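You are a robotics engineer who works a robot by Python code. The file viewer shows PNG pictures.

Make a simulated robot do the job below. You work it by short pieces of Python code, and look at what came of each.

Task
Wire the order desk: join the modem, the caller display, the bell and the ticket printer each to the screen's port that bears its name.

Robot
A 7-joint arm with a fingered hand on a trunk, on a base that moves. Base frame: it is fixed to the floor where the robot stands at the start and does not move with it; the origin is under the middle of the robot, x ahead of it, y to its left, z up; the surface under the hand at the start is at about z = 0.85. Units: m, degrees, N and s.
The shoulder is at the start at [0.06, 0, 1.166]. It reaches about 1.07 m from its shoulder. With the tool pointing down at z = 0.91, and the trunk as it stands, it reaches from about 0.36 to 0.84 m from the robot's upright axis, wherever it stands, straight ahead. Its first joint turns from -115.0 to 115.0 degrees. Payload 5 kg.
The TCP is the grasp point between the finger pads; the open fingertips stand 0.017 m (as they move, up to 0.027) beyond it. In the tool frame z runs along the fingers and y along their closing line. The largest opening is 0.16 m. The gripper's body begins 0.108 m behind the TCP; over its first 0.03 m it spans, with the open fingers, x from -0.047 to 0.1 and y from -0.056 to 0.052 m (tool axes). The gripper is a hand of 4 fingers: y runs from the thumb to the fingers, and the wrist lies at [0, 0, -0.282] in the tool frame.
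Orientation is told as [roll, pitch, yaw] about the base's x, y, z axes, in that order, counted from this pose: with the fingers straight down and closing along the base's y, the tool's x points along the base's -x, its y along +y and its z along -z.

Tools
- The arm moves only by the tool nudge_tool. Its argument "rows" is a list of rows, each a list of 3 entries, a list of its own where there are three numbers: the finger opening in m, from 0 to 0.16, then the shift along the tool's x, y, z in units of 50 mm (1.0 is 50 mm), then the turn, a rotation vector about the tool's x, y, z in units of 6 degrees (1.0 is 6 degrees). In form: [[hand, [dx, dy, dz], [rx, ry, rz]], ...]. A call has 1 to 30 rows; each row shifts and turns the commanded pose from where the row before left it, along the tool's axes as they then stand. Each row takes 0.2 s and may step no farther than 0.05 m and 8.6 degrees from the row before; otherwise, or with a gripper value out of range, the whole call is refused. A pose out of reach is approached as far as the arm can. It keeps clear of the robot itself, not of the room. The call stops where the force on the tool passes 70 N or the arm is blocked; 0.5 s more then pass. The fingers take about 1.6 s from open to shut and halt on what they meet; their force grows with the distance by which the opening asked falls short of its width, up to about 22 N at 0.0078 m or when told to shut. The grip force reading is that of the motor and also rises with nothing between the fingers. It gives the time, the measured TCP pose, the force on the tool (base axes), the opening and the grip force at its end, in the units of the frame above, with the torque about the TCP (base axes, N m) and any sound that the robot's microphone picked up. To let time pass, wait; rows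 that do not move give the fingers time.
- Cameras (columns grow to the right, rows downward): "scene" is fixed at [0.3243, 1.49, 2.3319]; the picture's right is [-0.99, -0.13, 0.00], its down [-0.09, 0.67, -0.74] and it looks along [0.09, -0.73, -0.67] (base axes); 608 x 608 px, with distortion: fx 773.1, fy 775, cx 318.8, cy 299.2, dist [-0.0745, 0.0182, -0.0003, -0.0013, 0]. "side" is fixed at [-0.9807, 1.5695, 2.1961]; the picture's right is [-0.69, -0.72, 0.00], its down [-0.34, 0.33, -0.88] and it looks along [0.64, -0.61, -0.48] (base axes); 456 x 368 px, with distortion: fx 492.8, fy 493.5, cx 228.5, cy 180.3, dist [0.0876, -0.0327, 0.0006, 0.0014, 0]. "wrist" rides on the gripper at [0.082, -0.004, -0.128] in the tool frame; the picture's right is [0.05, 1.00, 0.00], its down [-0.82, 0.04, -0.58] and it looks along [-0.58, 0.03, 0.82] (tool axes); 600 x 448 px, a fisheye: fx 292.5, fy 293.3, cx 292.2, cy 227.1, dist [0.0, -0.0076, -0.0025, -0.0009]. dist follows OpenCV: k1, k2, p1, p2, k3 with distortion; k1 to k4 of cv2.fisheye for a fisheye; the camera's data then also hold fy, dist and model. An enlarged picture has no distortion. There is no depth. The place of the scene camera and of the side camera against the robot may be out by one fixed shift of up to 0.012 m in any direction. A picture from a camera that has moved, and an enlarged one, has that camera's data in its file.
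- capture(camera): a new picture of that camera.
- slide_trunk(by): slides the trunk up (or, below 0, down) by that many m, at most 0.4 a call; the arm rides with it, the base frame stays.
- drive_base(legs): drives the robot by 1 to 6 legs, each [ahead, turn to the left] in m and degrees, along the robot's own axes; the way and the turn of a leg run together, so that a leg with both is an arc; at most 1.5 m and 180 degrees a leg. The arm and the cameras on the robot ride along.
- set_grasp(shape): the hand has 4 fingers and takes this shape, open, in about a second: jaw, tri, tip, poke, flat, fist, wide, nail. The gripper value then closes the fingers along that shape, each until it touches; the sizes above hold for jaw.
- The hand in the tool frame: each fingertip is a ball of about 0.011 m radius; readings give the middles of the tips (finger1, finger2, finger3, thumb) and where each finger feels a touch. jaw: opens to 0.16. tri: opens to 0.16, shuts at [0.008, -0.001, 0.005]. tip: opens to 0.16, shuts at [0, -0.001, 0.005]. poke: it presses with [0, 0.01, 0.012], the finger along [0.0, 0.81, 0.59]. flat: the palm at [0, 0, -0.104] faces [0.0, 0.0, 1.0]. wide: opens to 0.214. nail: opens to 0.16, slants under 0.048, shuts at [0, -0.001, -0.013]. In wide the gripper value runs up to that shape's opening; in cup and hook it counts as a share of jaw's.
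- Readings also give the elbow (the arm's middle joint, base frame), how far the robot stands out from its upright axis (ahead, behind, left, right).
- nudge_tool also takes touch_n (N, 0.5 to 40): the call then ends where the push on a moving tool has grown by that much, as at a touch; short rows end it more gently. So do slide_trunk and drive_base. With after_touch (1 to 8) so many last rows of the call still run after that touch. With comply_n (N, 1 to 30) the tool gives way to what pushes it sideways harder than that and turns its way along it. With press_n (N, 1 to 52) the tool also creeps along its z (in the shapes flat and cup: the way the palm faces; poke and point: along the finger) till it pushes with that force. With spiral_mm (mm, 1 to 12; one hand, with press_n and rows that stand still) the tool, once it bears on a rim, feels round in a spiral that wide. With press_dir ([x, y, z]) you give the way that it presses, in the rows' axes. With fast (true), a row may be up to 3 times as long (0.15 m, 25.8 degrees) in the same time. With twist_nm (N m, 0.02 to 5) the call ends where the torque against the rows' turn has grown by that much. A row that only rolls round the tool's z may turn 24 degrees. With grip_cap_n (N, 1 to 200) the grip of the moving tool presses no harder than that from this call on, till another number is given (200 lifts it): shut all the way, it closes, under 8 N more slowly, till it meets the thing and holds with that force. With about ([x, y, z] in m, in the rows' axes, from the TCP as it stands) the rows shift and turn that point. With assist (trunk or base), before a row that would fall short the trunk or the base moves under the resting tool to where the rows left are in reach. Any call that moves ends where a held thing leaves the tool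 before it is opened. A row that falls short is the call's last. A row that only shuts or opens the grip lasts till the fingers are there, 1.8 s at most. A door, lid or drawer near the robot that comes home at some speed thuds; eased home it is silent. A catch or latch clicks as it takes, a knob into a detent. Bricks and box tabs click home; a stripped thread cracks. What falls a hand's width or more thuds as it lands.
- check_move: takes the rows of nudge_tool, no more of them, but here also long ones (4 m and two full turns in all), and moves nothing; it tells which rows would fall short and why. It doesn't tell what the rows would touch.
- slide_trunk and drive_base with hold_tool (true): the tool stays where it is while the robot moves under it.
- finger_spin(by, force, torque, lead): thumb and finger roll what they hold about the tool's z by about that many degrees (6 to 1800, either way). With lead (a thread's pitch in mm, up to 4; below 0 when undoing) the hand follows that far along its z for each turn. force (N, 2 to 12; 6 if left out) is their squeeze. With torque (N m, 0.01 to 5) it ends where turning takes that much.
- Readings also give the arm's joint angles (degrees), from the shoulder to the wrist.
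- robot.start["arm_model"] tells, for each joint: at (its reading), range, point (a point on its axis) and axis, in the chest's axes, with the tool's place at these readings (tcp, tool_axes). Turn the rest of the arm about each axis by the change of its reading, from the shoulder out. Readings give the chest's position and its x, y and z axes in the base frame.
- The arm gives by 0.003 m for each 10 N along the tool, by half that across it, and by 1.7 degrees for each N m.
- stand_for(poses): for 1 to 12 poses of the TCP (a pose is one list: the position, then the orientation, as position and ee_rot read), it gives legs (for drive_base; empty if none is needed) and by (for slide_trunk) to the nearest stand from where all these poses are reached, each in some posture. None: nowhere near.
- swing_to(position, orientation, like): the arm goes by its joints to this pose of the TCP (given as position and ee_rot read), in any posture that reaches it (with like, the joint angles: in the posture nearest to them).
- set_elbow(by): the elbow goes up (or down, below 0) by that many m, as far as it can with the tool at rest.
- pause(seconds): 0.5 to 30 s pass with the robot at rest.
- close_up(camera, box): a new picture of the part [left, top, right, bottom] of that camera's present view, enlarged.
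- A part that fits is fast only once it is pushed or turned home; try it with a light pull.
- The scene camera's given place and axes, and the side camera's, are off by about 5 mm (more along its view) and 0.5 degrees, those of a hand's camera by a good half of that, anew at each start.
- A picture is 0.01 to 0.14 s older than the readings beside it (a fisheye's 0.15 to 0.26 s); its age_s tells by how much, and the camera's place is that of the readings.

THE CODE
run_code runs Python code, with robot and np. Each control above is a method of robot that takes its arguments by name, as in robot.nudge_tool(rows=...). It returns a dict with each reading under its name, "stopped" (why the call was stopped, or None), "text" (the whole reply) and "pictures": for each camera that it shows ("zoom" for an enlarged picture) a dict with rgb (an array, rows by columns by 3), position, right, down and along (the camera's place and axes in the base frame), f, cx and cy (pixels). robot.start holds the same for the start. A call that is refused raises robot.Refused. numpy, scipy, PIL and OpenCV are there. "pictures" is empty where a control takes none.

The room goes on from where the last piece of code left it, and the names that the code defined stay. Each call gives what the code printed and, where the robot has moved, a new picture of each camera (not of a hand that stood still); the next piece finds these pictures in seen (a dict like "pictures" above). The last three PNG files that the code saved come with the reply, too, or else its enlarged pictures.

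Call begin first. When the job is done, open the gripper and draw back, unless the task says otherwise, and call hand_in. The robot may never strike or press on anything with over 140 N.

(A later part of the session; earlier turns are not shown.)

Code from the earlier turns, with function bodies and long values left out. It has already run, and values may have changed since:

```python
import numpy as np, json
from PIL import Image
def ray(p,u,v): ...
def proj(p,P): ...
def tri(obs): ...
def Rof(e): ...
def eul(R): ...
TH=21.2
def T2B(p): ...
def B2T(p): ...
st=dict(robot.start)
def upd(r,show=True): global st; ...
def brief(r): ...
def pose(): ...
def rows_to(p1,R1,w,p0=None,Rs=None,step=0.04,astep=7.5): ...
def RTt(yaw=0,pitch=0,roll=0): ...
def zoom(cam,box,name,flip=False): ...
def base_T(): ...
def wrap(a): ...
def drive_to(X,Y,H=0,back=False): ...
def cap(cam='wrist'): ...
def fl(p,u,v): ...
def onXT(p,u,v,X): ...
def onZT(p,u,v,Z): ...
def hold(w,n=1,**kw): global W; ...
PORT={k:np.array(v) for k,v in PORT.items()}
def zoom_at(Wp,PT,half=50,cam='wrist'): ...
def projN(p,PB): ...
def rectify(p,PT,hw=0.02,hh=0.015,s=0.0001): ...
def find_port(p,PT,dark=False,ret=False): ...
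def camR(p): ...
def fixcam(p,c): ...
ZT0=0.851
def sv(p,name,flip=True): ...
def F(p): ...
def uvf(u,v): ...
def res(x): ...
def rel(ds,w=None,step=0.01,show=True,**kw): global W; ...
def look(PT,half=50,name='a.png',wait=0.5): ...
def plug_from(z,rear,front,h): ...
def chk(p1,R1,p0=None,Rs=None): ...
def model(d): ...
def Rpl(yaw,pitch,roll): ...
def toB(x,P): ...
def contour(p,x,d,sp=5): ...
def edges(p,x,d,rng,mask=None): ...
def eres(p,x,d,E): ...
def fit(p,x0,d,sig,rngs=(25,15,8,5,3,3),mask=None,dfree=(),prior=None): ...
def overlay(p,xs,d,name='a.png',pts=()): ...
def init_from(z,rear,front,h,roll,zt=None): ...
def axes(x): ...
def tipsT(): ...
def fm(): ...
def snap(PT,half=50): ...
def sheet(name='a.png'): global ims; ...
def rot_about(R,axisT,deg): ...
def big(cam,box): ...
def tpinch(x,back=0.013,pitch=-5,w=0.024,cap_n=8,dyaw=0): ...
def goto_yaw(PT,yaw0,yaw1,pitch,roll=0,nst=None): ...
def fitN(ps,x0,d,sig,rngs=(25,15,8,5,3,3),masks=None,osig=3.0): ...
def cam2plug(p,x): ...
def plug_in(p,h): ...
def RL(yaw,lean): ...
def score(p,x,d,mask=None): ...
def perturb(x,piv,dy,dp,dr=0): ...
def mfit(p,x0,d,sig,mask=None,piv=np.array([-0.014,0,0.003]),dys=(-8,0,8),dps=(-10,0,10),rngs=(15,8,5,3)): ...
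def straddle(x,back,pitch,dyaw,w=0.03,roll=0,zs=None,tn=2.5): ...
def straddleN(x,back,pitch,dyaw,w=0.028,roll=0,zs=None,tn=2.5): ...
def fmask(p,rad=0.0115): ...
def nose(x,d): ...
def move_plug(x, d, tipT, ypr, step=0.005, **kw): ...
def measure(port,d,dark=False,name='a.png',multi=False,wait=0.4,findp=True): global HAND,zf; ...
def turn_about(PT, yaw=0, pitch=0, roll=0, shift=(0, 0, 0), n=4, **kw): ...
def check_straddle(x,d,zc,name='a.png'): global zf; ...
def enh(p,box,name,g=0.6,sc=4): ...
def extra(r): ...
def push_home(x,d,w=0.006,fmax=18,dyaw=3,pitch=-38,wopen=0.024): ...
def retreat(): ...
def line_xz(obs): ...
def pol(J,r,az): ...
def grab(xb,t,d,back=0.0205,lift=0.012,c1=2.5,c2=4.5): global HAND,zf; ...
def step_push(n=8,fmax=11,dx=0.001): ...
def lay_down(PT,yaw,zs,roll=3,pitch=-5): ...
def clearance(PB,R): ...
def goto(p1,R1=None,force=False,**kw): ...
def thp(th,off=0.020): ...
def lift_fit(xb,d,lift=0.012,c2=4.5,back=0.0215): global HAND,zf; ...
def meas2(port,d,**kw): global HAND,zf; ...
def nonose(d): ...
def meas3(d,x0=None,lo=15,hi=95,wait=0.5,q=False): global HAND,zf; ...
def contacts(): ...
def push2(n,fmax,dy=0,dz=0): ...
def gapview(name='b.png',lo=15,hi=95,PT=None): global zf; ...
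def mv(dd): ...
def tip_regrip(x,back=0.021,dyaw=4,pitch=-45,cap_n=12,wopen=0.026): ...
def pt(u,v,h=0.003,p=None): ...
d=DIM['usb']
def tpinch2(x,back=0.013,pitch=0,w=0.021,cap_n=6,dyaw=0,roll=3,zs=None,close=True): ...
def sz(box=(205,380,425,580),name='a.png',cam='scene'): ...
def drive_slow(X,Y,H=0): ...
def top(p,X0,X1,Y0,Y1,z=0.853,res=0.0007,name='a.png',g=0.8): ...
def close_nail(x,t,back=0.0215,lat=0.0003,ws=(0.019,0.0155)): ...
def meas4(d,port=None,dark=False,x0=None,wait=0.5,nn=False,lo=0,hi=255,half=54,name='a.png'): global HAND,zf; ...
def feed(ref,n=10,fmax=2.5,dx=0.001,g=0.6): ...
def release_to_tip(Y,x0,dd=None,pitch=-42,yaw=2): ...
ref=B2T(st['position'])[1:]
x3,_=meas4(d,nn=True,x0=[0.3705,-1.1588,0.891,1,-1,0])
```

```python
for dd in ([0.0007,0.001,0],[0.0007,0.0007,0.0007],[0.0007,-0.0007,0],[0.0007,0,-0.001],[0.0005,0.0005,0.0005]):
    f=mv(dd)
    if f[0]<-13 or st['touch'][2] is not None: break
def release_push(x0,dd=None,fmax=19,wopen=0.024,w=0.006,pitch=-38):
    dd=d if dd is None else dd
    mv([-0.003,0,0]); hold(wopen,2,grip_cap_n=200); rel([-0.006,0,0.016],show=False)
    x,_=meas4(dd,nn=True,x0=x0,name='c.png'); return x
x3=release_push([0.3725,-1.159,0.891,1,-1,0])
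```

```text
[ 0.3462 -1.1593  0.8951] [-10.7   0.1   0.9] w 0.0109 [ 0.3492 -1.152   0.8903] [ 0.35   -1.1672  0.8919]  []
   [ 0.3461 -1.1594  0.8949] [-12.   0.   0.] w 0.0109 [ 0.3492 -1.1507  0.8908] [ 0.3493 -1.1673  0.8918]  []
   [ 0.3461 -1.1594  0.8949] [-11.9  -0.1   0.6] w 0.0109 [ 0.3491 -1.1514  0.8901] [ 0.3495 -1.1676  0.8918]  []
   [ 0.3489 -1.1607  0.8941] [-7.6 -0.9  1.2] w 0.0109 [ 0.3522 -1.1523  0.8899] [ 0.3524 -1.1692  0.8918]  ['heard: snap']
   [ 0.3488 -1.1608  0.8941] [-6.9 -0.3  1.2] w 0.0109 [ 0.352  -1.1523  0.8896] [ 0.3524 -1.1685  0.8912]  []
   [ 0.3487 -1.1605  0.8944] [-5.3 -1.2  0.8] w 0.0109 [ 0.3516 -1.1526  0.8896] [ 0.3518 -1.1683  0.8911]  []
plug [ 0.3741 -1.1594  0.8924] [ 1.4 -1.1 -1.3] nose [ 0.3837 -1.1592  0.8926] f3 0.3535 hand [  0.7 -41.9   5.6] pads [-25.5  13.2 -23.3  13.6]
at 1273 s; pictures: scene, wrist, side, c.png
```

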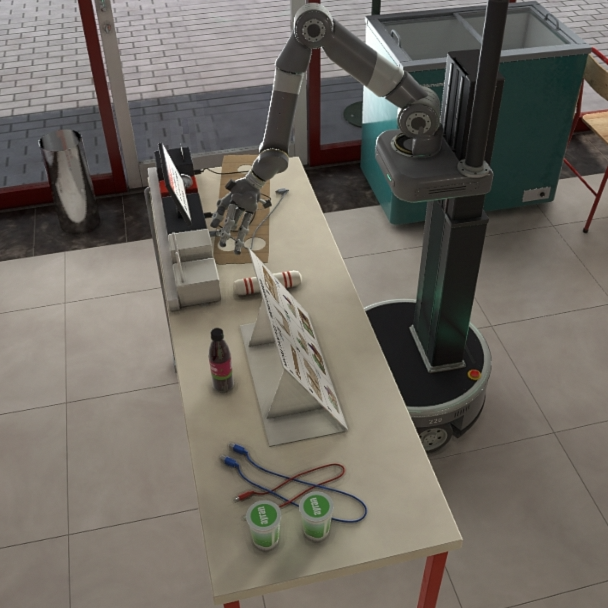

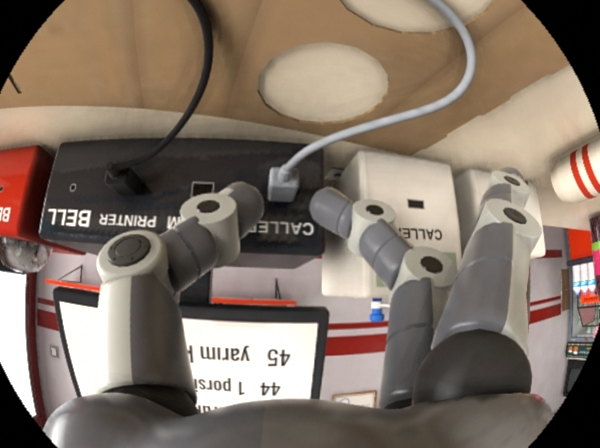

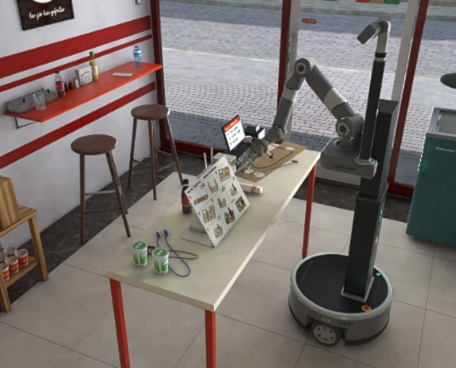

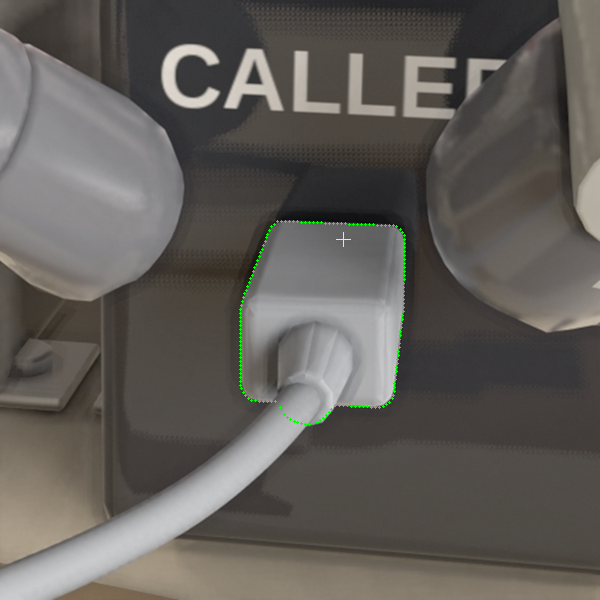

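```python
x4=x3.copy(); x4[3:]=0; x4[2]=0.8915
push_home(x4,d,fmax=17)
rel([-0.012,0,0],step=0.002); fm(); hold(0.026,2); rel([-0.008,0,0.035],step=0.01)
goto(T2B([0.325,-1.159,0.95]),RTt(8,-5),w=0.06,step=0.02)
x3,_=meas4(d,nn=True,x0=[0.376,-1.1587,0.891,0,0,0])
```

```text
t 1275.9 posT [ 0.3339 -1.1589  0.8954] rot [0.5, -38.1, 23.8] F_T [ 0.4814  0.135  -0.3   ] w 0.0226 gf 0.1 stop None
0.0067 None
t 1278.7 posT [ 0.3345 -1.1601  0.8954] rot [0.5, -38.1, 24.1] F_T [-1.212   0.4701 -0.1   ] w 0.0042 gf 1.5 stop stopped in row 4: the force on the tool changed by as much as was asked; the commanded pose now lies on the row's line, as far along as the tool got
[None, [-0.0022, 0.001, 0.0088], None, [-0.0021, -0.0041, 0.0087]] []
   X 0.3346 [-1.7 -0.3  0.3] w 0.0034 [False, False, False, True] []
   X 0.3358 [-1.1  1.2  0. ] w 0.002 [False, True, False, True] []
   X 0.3371 [-1.2  0.3 -0.6] w 0.0032 [False, True, False, True] []
   X 0.3371 [-2.3 -0.3  0.4] w 0.0032 [False, True, False, True] []
   X 0.337 [-3.1 -0.5 -0.1] w 0.0035 [False, True, False, True] []
   X 0.3372 [-4.1 -0.8 -0.3] w 0.0035 [False, True, False, True] []
   X 0.339 [-6.4  0.9 -1.4] w 0.0035 [False, True, False, True] []
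   X 0.3394 [-6.9 -0.4  0.4] w 0.0034 [False, True, False, True] []
   X 0.34 [-9.5 -0.5  0.6] w 0.0038 [False, True, False, True] []
   X 0.34 [-9.8 -0.4  0.9] w 0.0038 [False, True, False, True] []
   X 0.3404 [-11.2   0.8   1.5] w 0.0041 [False, True, False, True] []
   X 0.3401 [-12.7   0.7   1.6] w 0.0041 [False, True, False, True] []
   X 0.3409 [-13.4   0.4   1.3] w 0.0044 [False, True, False, True] []
   X 0.3413 [-16.2   1.    2.5] w 0.0046 [False, True, False, True] []
   X 0.3414 [-17.    0.4   2.2] w 0.0046 [False, True, False, True] []
t 1294.9 posT [ 0.339  -1.1604  0.8957] rot [0.6, -38.0, 24.0] F_T [1.0352 0.4566 0.9   ] w 0.0035 gf 0.8 stop None
   F [1.2 0.7 0.8] touch [None, [-0.0012, 0.0031, 0.0068], None, None] w 0.0035 f2 [ 0.3425 -1.1476  0.89  ]
t 1298.0 posT [ 0.3308 -1.1597  0.9297] rot [0.5, -38.0, 24.0] F_T [-0.5232  0.3102  0.5   ] w 0.0236 gf 0.1 stop None
t 1299.3 posT [ 0.3243 -1.1597  0.9509] rot [-0.2, -5.3, 29.4] F_T [ 0.0571 -0.1294 -0.2   ] w 0.0581 gf 0.0 stop None
plug [ 0.3765 -1.1591  0.8923] [ 0.8 -0.2 -2.4] nose [ 0.3861 -1.159   0.8923] f3 0.3446 hand [-0.4 -5.4  8. ] pads [-56.6  52.2 -45.8  52. ]
at 1300 s; pictures: scene, wrist, side, a.png
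```

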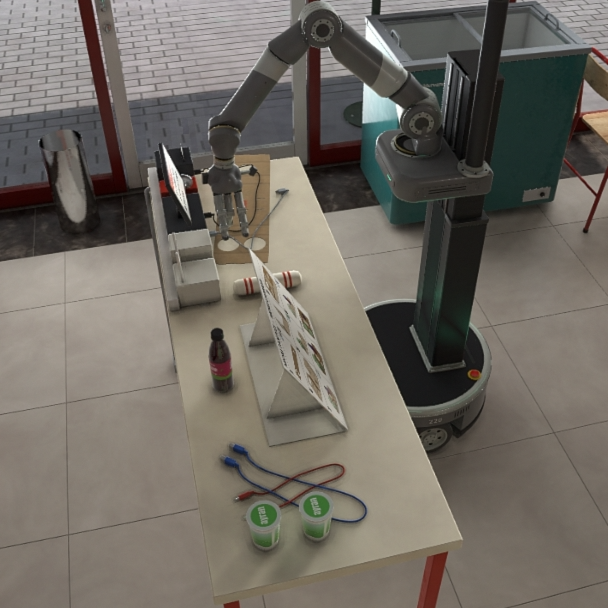

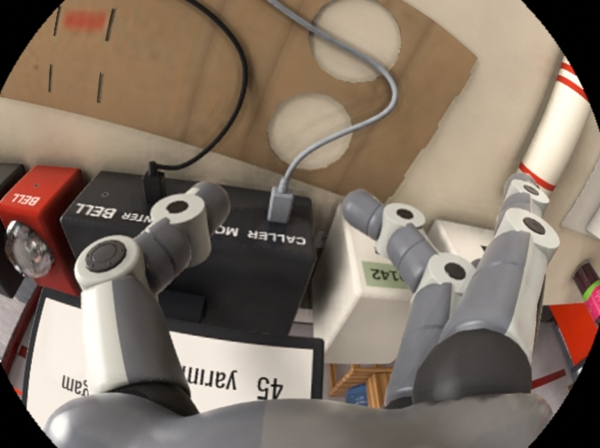

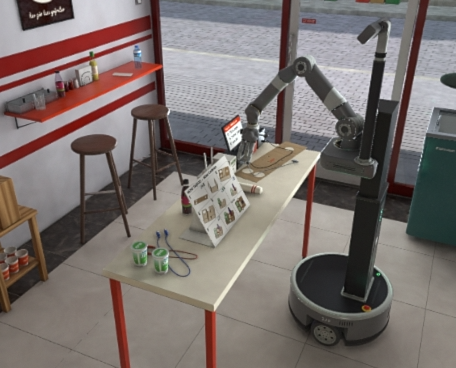

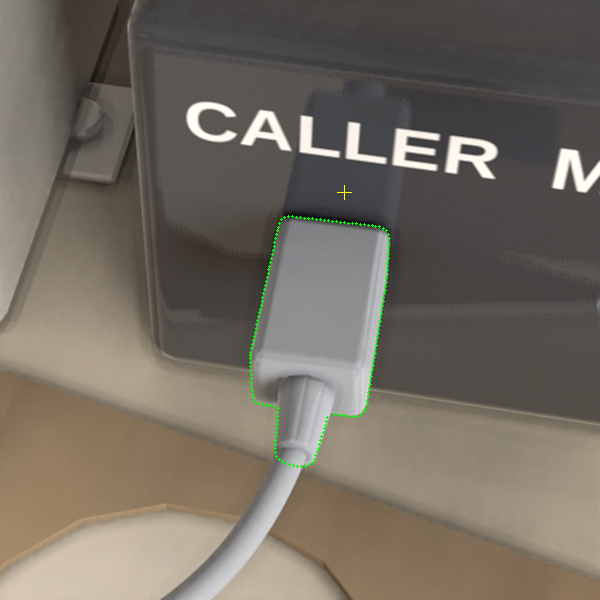

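```python
goto(T2B([0.28,-1.03,0.99]),RTt(0,0),w=0.09,step=0.03)
upd(robot.pause(seconds=0.5),False); Wb=cap()
top(F(zoom_at(Wb,[0.28,-1.0,0.86],150)),0.1,0.42,-1.2,-0.82,z=0.876,name='a.png')
for k in ['C','M']:
    zp=F(zoom_at(Wb,PORT[k],40))
    try: print(k,find_port(zp,PORT[k]+[-0.001,0,0.002],dark=True,ret=True)[1:])
    except Exception as e: print(e)
    sv(zp,'b.png' if k=='C' else 'c.png')
```

```text
t 1301.3 posT [ 0.2793 -1.0289  0.9875] rot [0.0, -0.1, 21.2] F_T [-0.4091  0.0514  0.2   ] w 0.0897 gf 0.1 stop None
C (array([ 0.3775, -1.0611,  0.8899]), ((110.50401306152344, 130.7650909423828), (59.599212646484375, 133.8482666015625), 89.13194274902344))
M (array([ 0.3775, -0.9449,  0.8878]), ((108.52252197265625, 151.64352416992188), (94.0048828125, 134.22027587890625), 89.21517944335938))
at 1302 s; pictures: scene, wrist, side, a.png, b.png, c.png
```

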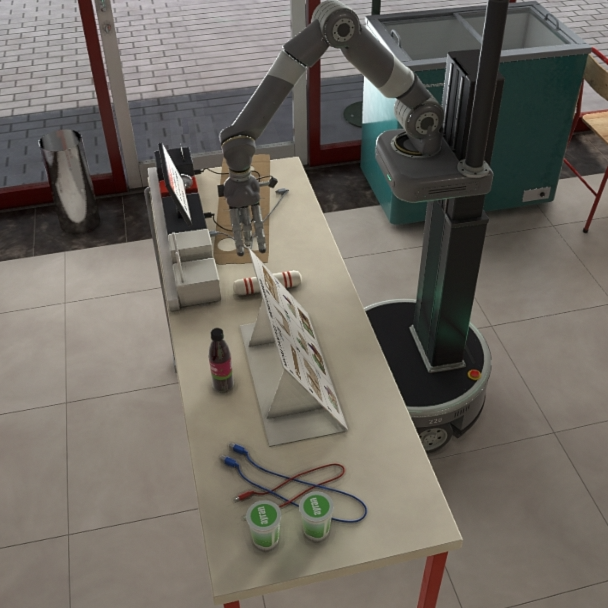

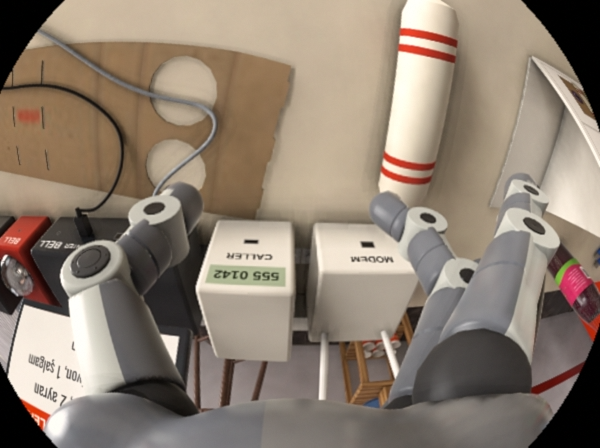

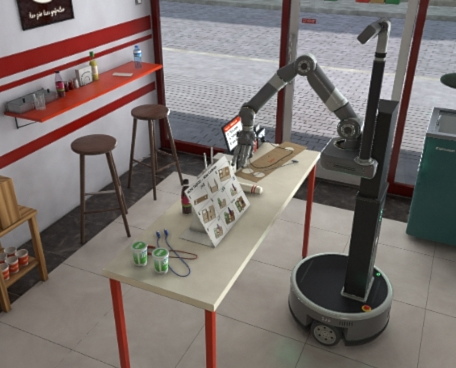

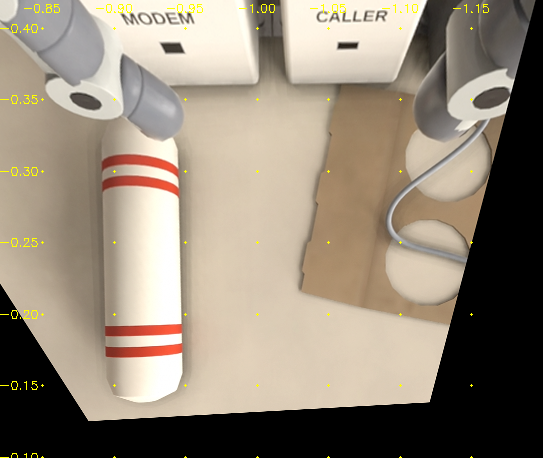

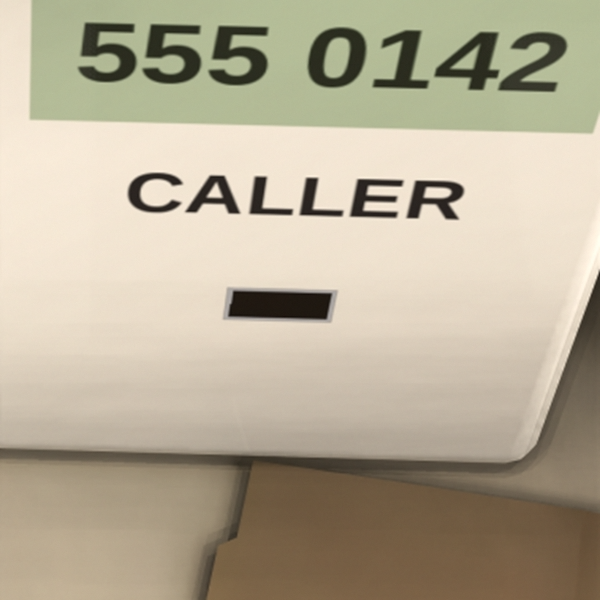

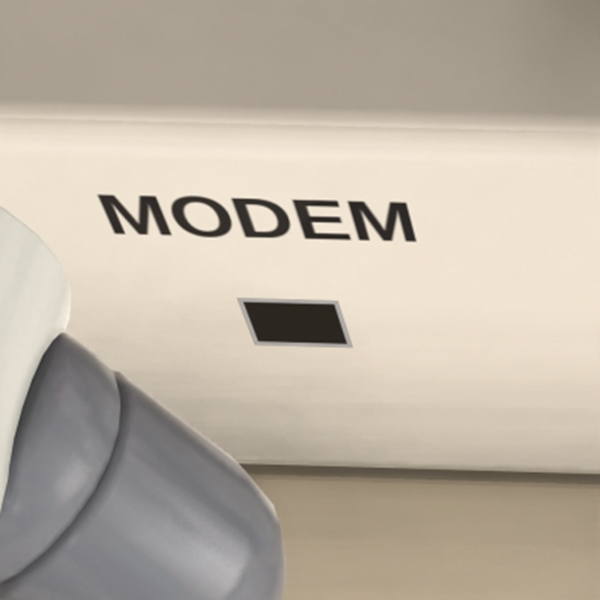

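```python
PORT['C']=np.array([0.3775,-1.0611,0.8899]); PORT['M']=np.array([0.3785,-0.9449,0.889])
WRAP0=np.array([0.2365,-0.9195,0.8775])
goto(T2B([0.2365,-0.9195,0.98]),RTt(0,0),step=0.03)
upd(robot.set_grasp(shape='jaw'),False); W=0.16; hold(0.08,3)
goto(T2B([0.2365,-0.9195,0.91]),RTt(0.5,0),step=0.02)
z=look(WRAP0,140,name='a.png'); print(tipsT())
WRAPIMG0=robot.close_up(camera='scene',box=[225,250,305,320])['pictures']['zoom']
```

```text
t 1303.0 posT [ 0.2364 -0.9202  0.9829] rot [-0.1, 0.0, 21.2] F_T [-0.274 -0.43  -0.4  ] w 0.0898 gf 0.0 stop None
t 1307.6 posT [ 0.2372 -0.9187  0.9103] rot [0.1, 0.2, 21.7] F_T [ 0.4871 -0.4034 -0.3   ] w 0.079 gf 0.1 stop None
[[ 0.2061 -0.8688  0.9044]
 [ 0.2363 -0.868   0.9051]
 [ 0.2666 -0.8685  0.9045]
 [ 0.2375 -0.9708  0.9065]]
at 1308 s; pictures: scene, wrist, side, a.png
```

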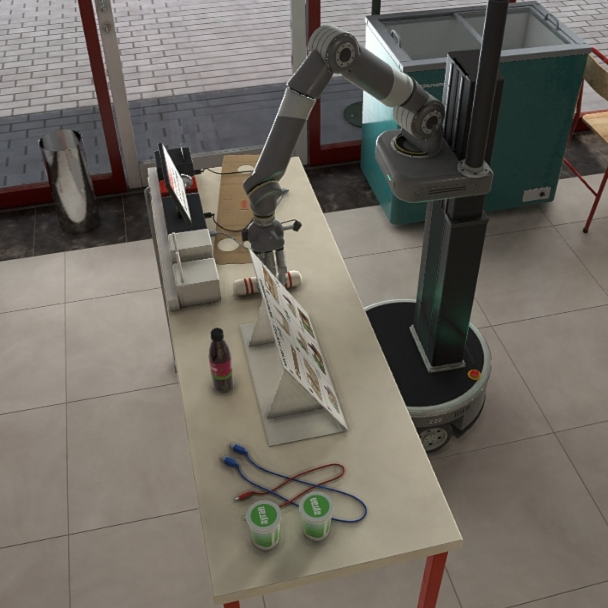

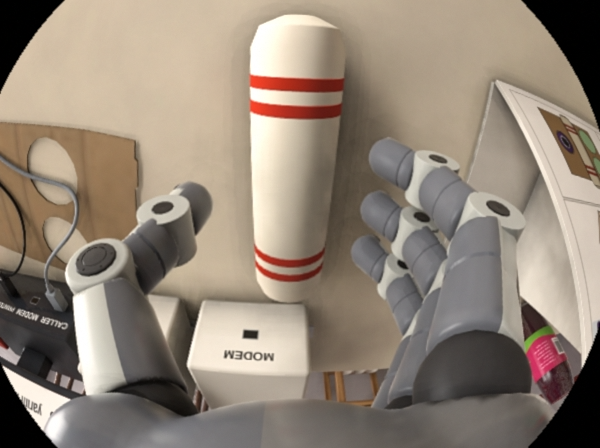

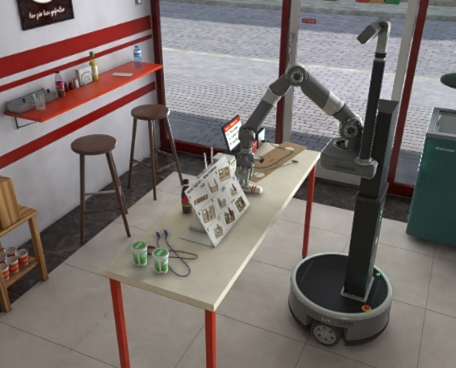

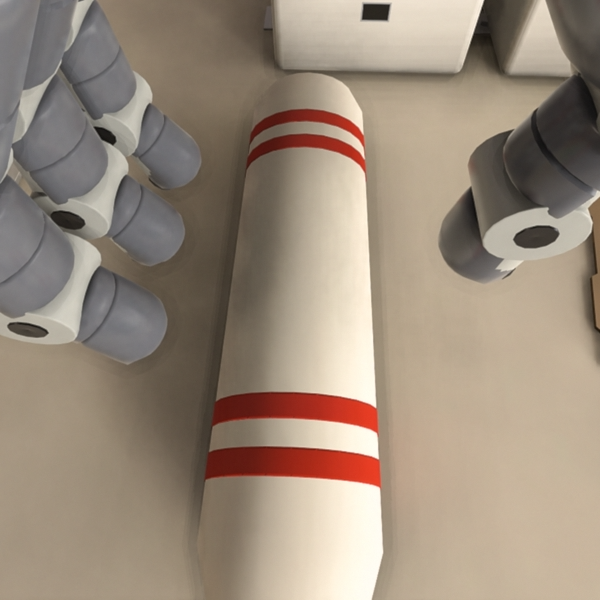

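```python
r=rel([0,0,-0.030],step=0.005,touch_n=3)
hold(0.06,2); r=hold(0.0,4,grip_cap_n=5); brief(r); print(r.get('touch'))
rel([0,0,0.004],step=0.002); fm()
rel([-0.032,0.021,0],step=0.005)
r=rel([0,0,-0.008],step=0.0008,touch_n=2.5)
hold(0.058,2); hold(0.075,2); rel([0,0,0.07],step=0.015)
upd(robot.pause(seconds=1),False); Wb=cap()
top(F(zoom_at(Wb,[0.22,-0.92,0.86],170)),0.06,0.42,-1.1,-0.78,z=0.8775,name='a.png')
```

```text
t 1309.7 posT [ 0.2352 -0.9198  0.8785] rot [0.1, 0.2, 21.7] F_T [-0.6317  0.0305 -0.1   ] w 0.079 gf 0.1 stop None
t 1312.9 posT [ 0.2352 -0.9197  0.8789] rot [0.1, 0.1, 21.7] F_T [ 0.4871 -0.4034  1.2   ] w 0.0458 gf 5.3 stop None
[[0.0298, 0.0244, 0.0093], [-0.0001, 0.0249, 0.0085], [-0.0304, 0.0247, 0.0088], [0.0, -0.0263, 0.0076]]
t 1313.8 posT [ 0.2358 -0.9192  0.8832] rot [0.1, 0.1, 21.7] F_T [-0.4187 -0.8029 -0.8   ] w 0.0433 gf 4.6 stop None
   F [ 0.7 -0.3 -0.4] touch [[0.0298, 0.0221, 0.0103], [0.0, 0.0228, 0.0109], [-0.0314, 0.0237, 0.0095], [0.0004, -0.0254, 0.0082]] w 0.0421 f2 [ 0.2359 -0.8872  0.877 ]
t 1316.6 posT [ 0.2042 -0.8971  0.8834] rot [0.1, 0.1, 21.7] F_T [ 0.0723  0.1865 -0.5   ] w 0.0419 gf 4.9 stop None
t 1317.6 posT [ 0.2044 -0.897   0.8832] rot [0.1, 0.1, 21.7] F_T [-0.7459  0.2893  1.2   ] w 0.0419 gf 5.0 stop stopped in row 3: the force on the tool changed by as much as was asked; the commanded pose now lies on the row's line, as far along as the tool got
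t 1321.3 posT [ 0.2026 -0.8986  0.9538] rot [0.1, 0.0, 21.6] F_T [ 0.43  -0.274 -0.3  ] w 0.0748 gf 0.0 stop None
at 1322 s; pictures: scene, wrist, side, a.png
```

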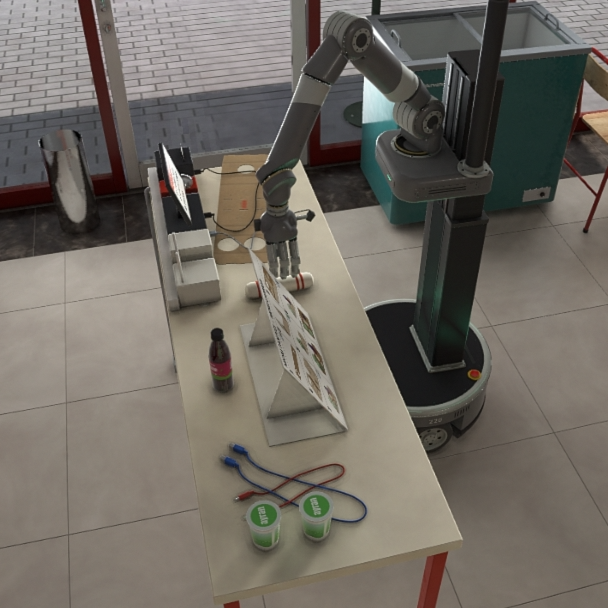

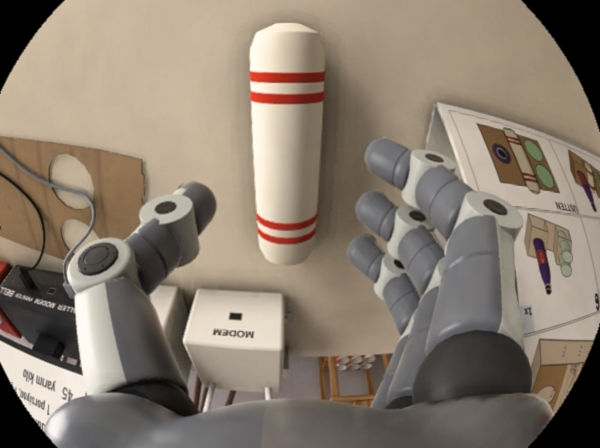

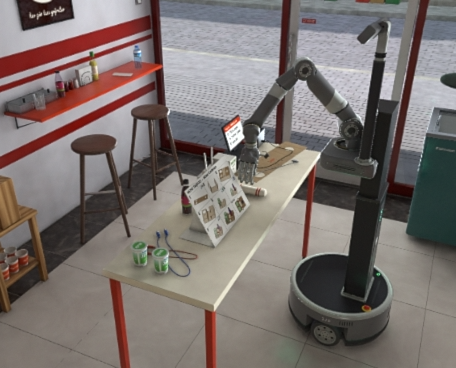

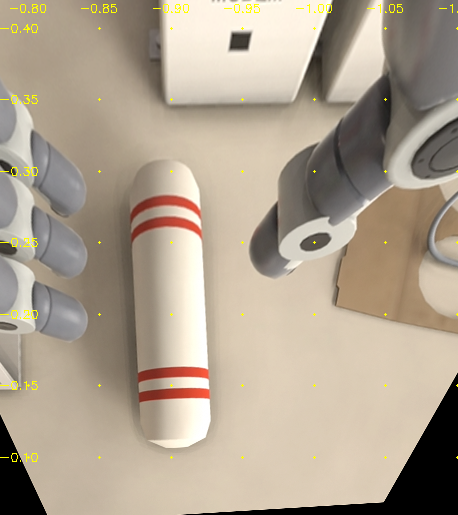

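```python
goto(T2B([0.17,-1.05,1.0]),RTt(0,0),step=0.03)
upd(robot.set_grasp(shape='nail'),False); W=0.16; hold(0.04,3)
goto(T2B([0.11,-1.37,0.93]),RTt(0,0),step=0.03)
z=look([0.11,-1.37,0.857],70)
```

```text
t 1323.9 posT [ 0.17   -1.0484  1.0002] rot [-0.1, 0.0, 21.4] F_T [-0.0876 -0.5023  0.4   ] w 0.0749 gf 0.1 stop None
t 1331.2 posT [ 0.1104 -1.3711  0.9306] rot [0.1, 0.1, 21.3] F_T [-0.725   0.0667  0.8   ] w 0.0402 gf 0.0 stop None
at 1332 s; pictures: scene, wrist, side, a.png
```

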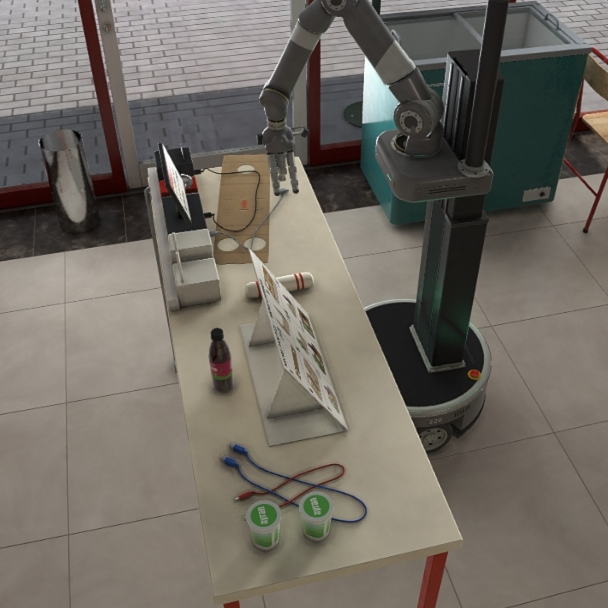

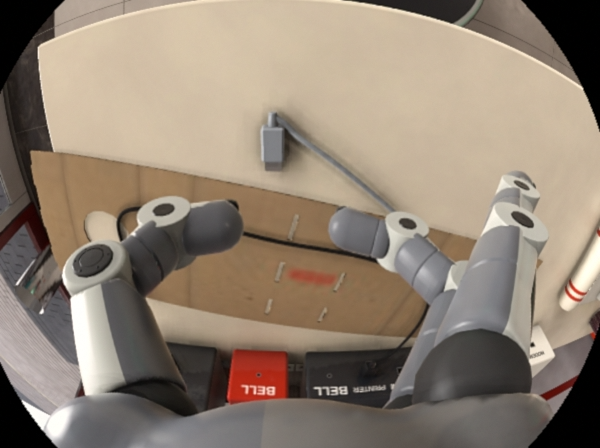

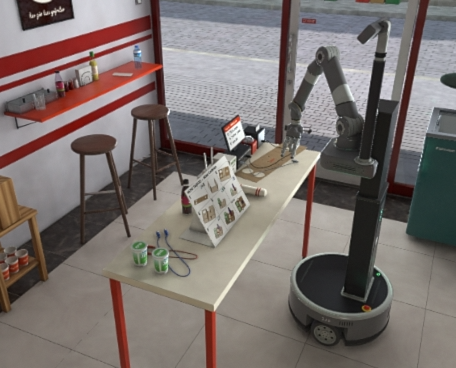

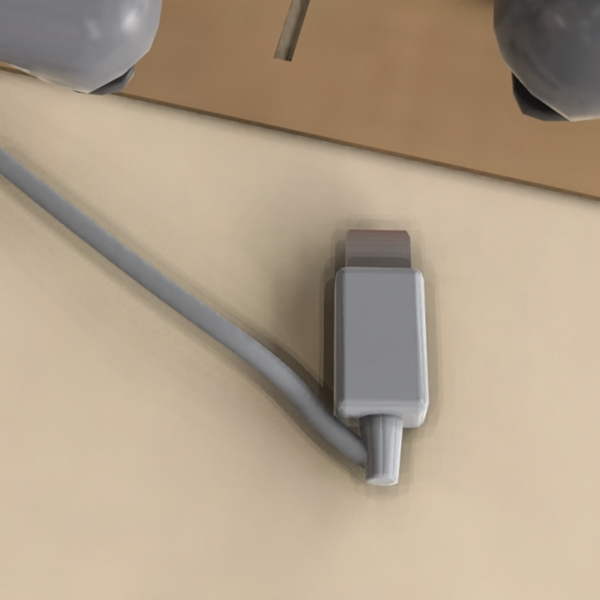

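```python
zf=F(z); g2=init_from(zf,(381,402),(380,268),0.0115,0); g2,_=fit(zf,g2,d,[.01,.01,.0005,10,2,3])
upd(robot.set_grasp(shape='tip'),False); W=0.16; hold(0.07,3)
def swing(x,dd,ang,side=1,hz=0.0155,rad=0.030,yawh=None,n=None):
    # side=+1: finger2 on the plug's left, swinging it clockwise (ang<0)
    a,nn=axes(x); piv=x[:3]-a*(dd['L']+dd['Lr']); off=a*rad+nn*side*(dd['W']/2+0.0125)
    Rg=RTt(x[3] if yawh is None else yawh,0,0); f2=np.array(st['fingertips'][1 if side>0 else 3])
    def tc(th,h): 
        q=piv+Rpl(th,0,0)@off; return T2B([q[0],q[1],ZT0+h])-Rg@f2
    goto(tc(0,hz+0.03),Rg,step=0.02,show=False); r=goto(tc(0,hz),Rg,step=0.003,touch_n=2); print(r.get('touch'))
    for th in np.linspace(0,ang,int(abs(ang)/12)+2)[1:]: goto(tc(th,hz),Rg,step=0.004,show=False)
    goto(tc(ang*0.9,hz+0.04),Rg,step=0.01,show=False)
swing(g2,d,-100)
z=look(g2[:3]+[-0.03,-0.02,0],70)
```

```text
fit [ 0.1125 -1.3819  0.8568] [2.  1.7 1.9] n 127 med 0.36 {}
t 1338.7 posT [ 0.1105 -1.4073  0.8728] rot [-0.3, -0.2, 23.3] F_T [-0.0514 -0.4091  0.1   ] w 0.0699 gf 0.1 stop None
None
at 1348 s; pictures: scene, wrist, side, a.png
```

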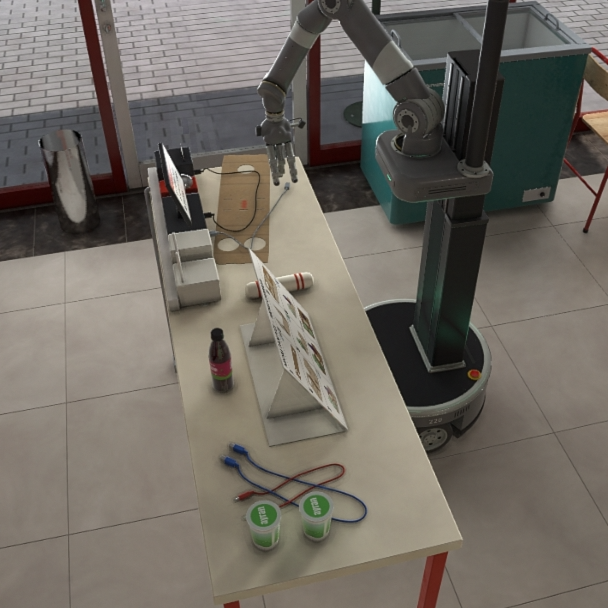

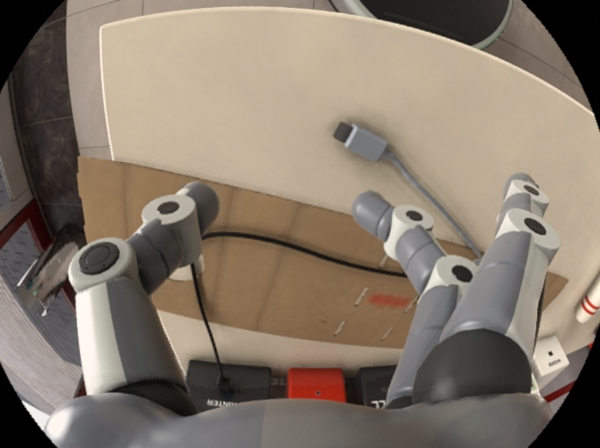

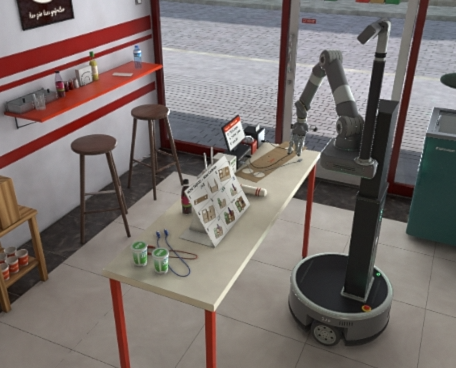

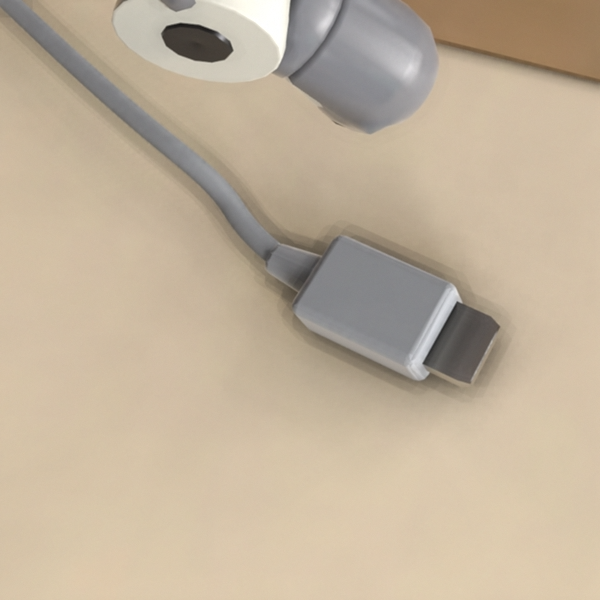

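```python
zf=F(z); g2=init_from(zf,(318,275),(437,328),0.0115,0); g2,_=fit(zf,g2,d,[.01,.01,.0005,10,2,3])
upd(robot.set_grasp(shape='nail'),False); W=0.16; hold(0.03,3)
S0=robot.start['pictures']['scene'] if 'pictures' in robot.start else None
Sn=cap('scene')
top(S0,0.0,0.55,-1.7,-0.7,res=0.0012,name='b.png'); top(Sn,0.0,0.55,-1.7,-0.7,res=0.0012,name='c.png')
Image.fromarray(np.vstack([np.array(Image.open('b.png')),np.array(Image.open('c.png'))])).save('b.png')
goto_yaw([g2[0]+0.009,g2[1]+0.019,0.91],2,g2[3]+11,-2,3)
pc=straddleN(g2,0.0215,-2,11,roll=3,tn=2,w=0.028)
g2,t=check_straddle(g2,d,tipsT()[3][2]-0.0058)
```

```text
fit [ 0.0726 -1.4207  0.8566] [-109.1   -2.6   -2.5] n 121 med 0.34 {}
t 1355.6 posT [ 0.0826 -1.3999  0.911 ] rot [3.3, -2.0, -77.0] F_T [-0.2226 -0.0209 -0.5   ] w 0.0302 gf 0.1 stop None
t 1361.5 posT [ 0.0808 -1.4032  0.8497] rot [2.8, -1.9, -77.0] F_T [0.647  0.2853 0.5   ] w 0.0278 gf 0.1 stop stopped in row 14: the force on the tool changed by as much as was asked; the commanded pose now lies on the row's line, as far along as the tool got
[None, None, None, [0.0005, -0.0263, -0.0008]]
fit [ 0.0723 -1.4182  0.8574] [-108.3    4.7    0.4] n 217 med 0.42 {}
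tips in plug yaw frame [-0.0217  0.0246  0.0053] [-0.013  -0.0238  0.0051] mid [-0.0174  0.0004  0.0052]
at 1362 s; pictures: scene, wrist, side, c.png, b.png, a.png
```

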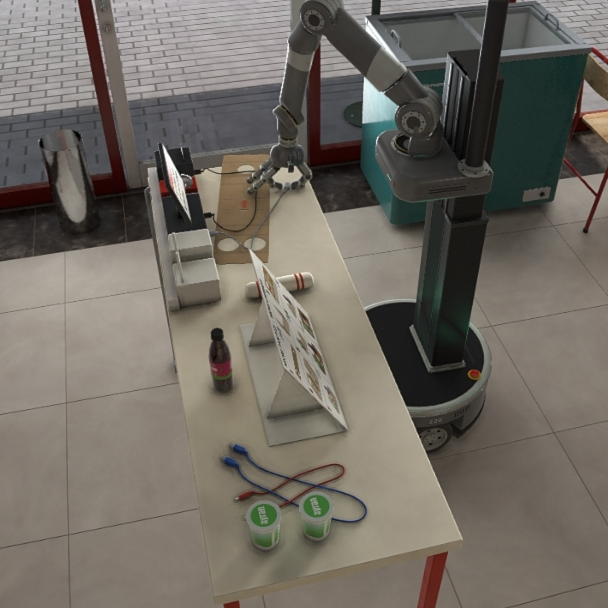

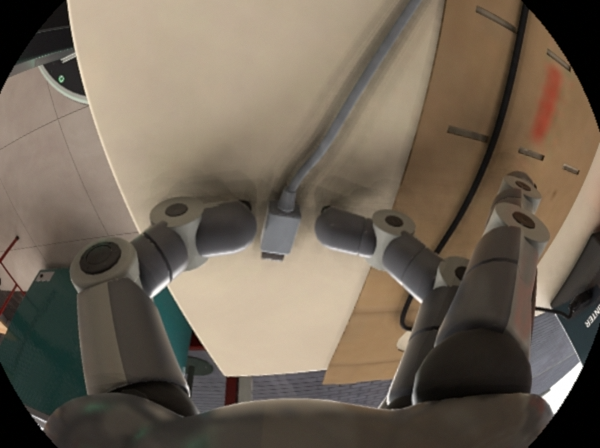

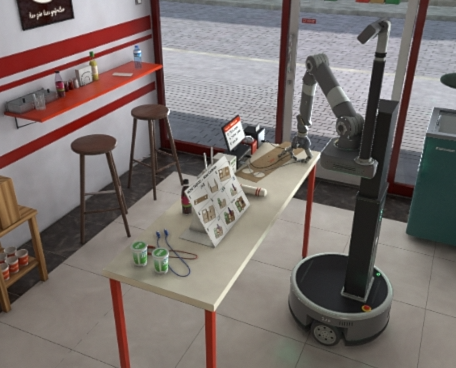

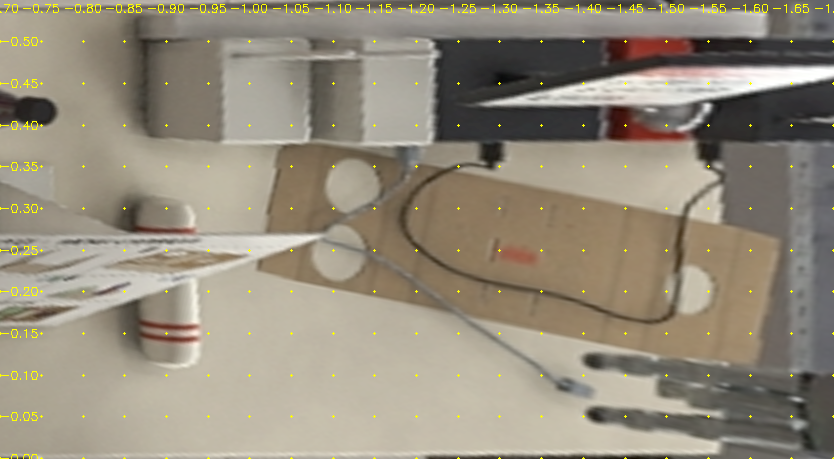

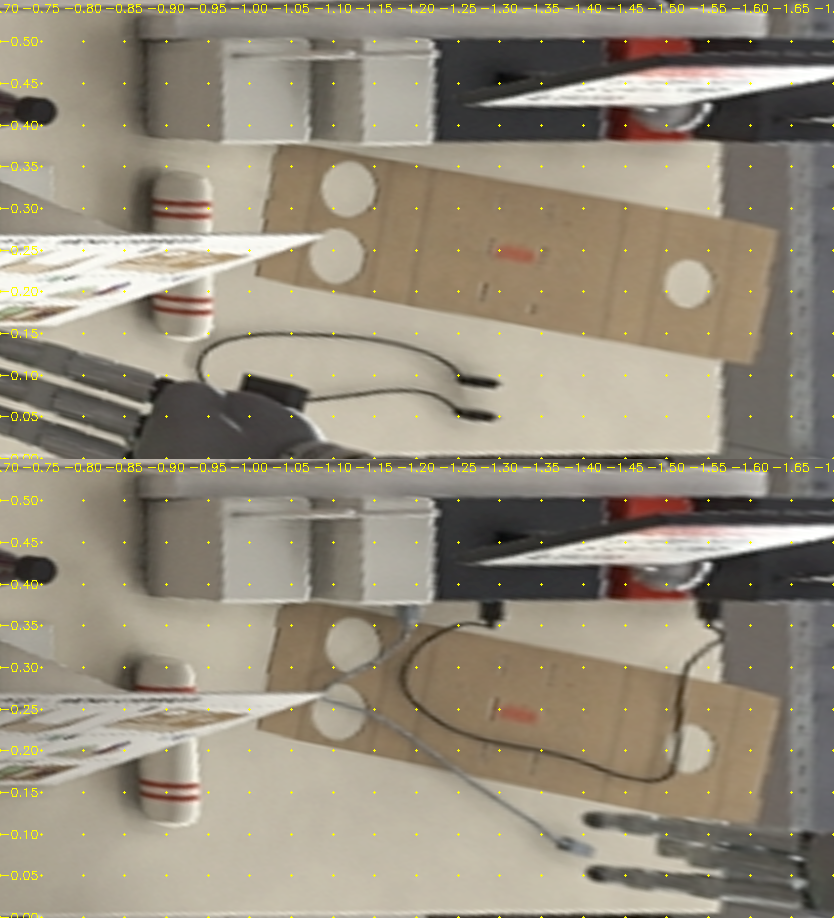

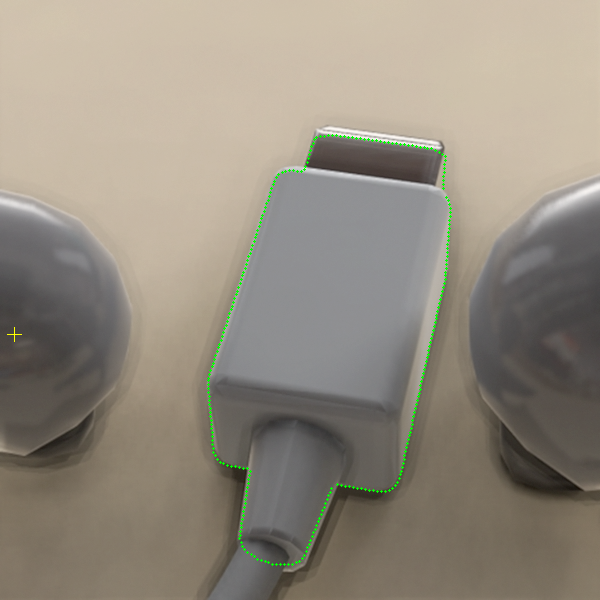

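```python
close_nail(g2,t,back=0.0225,lat=-0.002)
g2,t=check_straddle(g2,d,g2[2],name='b.png')
```

```text
F [-0.1  0.6  1.5] touch [None, None, None, [0.0003, -0.0268, -0.0015]] w 0.0275 f2 [ 0.1016 -1.4007  0.8632]
t 1367.0 posT [ 0.0776 -1.3968  0.8481] rot [2.9, -1.8, -76.9] F_T [-0.1921  0.6108  1.    ] w 0.0145 gf 2.3 stop None
[None, [0.0008, 0.0081, -0.0116], None, [-0.0013, -0.0103, -0.0109]]
fit [ 0.0735 -1.4187  0.8573] [-101.7    4.9    1.3] n 155 med 0.36 {}
tips in plug yaw frame [-0.0237  0.0157  0.0037] [-0.0213 -0.02    0.0032] mid [-0.0225 -0.0022  0.0034]
at 1368 s; pictures: scene, wrist, side, b.png
```

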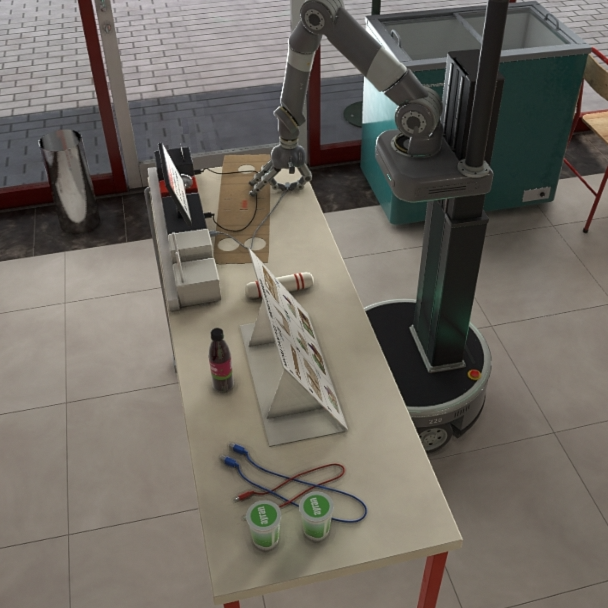

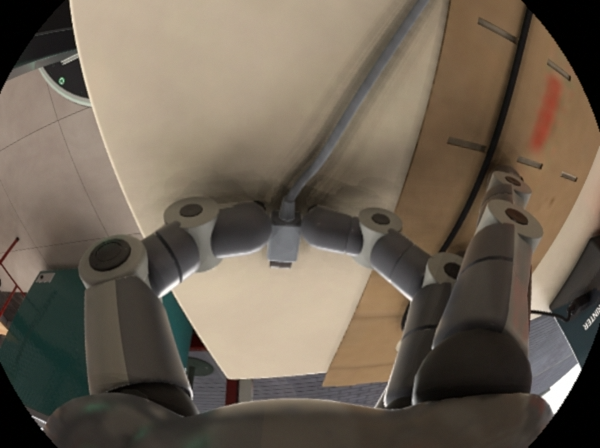

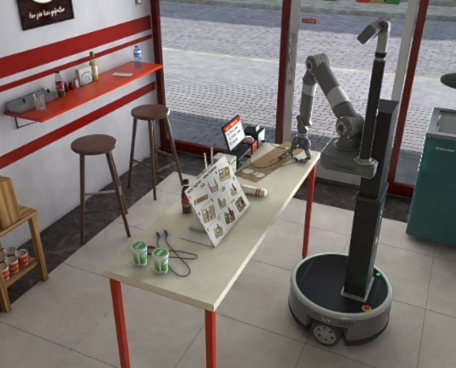

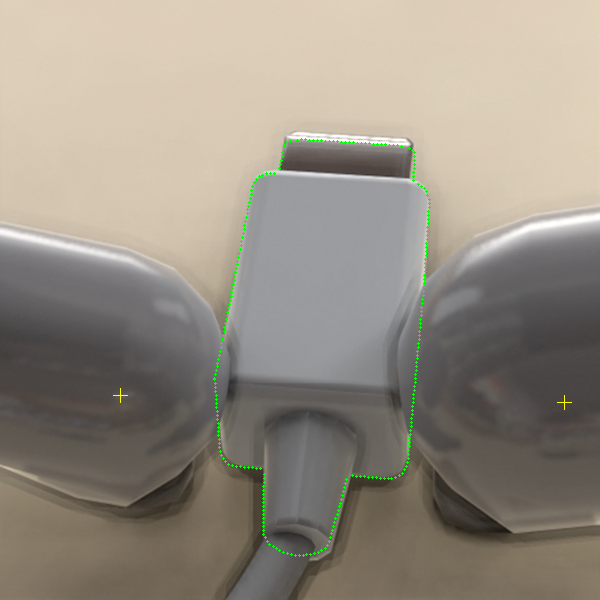

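```python
x2=lift_fit(g2,d)
e=eul(pose()[1]); y0=e[2]-TH
goto(T2B([0.075,-1.36,0.94]),step=0.012)
goto_yaw([0.07,-1.10,0.97],y0,7,-4,2.5,nst=4)
goto(T2B([0.20,-1.07,0.95]),step=0.012)
goto(T2B([0.30,-1.07,0.93]),step=0.012)
x2,_=meas4(d); sz((200,170,320,290),'b.png')
```

```text
t 1368.3 posT [ 0.0782 -1.3968  0.8623] rot [3.0, -1.9, -76.9] F_T [0.3673 0.3938 0.9   ] w 0.0131 gf 2.5 stop None
[None, [0.0008, 0.0083, -0.012], None, [-0.0005, -0.0076, -0.0131]] 0.0127
  score 110.9 [ 0.0723 -1.4205  0.8665] [-101.3    2.8    1.7]
  score 110.9 [ 0.0723 -1.4206  0.8664] [-101.3    2.8    1.7]
  score 110.7 [ 0.0723 -1.4205  0.8665] [-101.3    2.8    1.7]
[[-0.0603  0.1043 -0.0075]
 [-0.0264  0.0185  0.0048]
 [-0.0005  0.1138  0.001 ]
 [-0.0237 -0.0179  0.0059]] [  2.9  -1.8 -98.2]
t 1371.6 posT [ 0.0775 -1.3599  0.942 ] rot [2.9, -1.9, -77.0] F_T [ 0.3577 -0.4605 -0.2   ] w 0.0127 gf 4.9 stop None
t 1376.5 posT [ 0.0698 -1.1     0.9726] rot [2.6, -3.9, 28.0] F_T [ 0.   0.  -0.1] w 0.0127 gf 4.9 stop None
t 1379.5 posT [ 0.1999 -1.0691  0.9511] rot [2.7, -4.0, 28.5] F_T [ 0.5498 -1.0713 -0.1   ] w 0.0127 gf 4.6 stop None
t 1381.7 posT [ 0.3012 -1.0718  0.9291] rot [2.7, -3.9, 28.4] F_T [ 0.1865 -0.0723 -0.6   ] w 0.0127 gf 4.5 stop None
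plug [ 0.3229 -1.0712  0.9354] [4.5 1.8 1.9] nose [ 0.3325 -1.0704  0.9351] f3 0.3252 hand [ 2.7 -3.8  7.2] pads [-24.7   4.8 -22.1   6.1]
at 1382 s; pictures: scene, wrist, side, a.png, b.png
```

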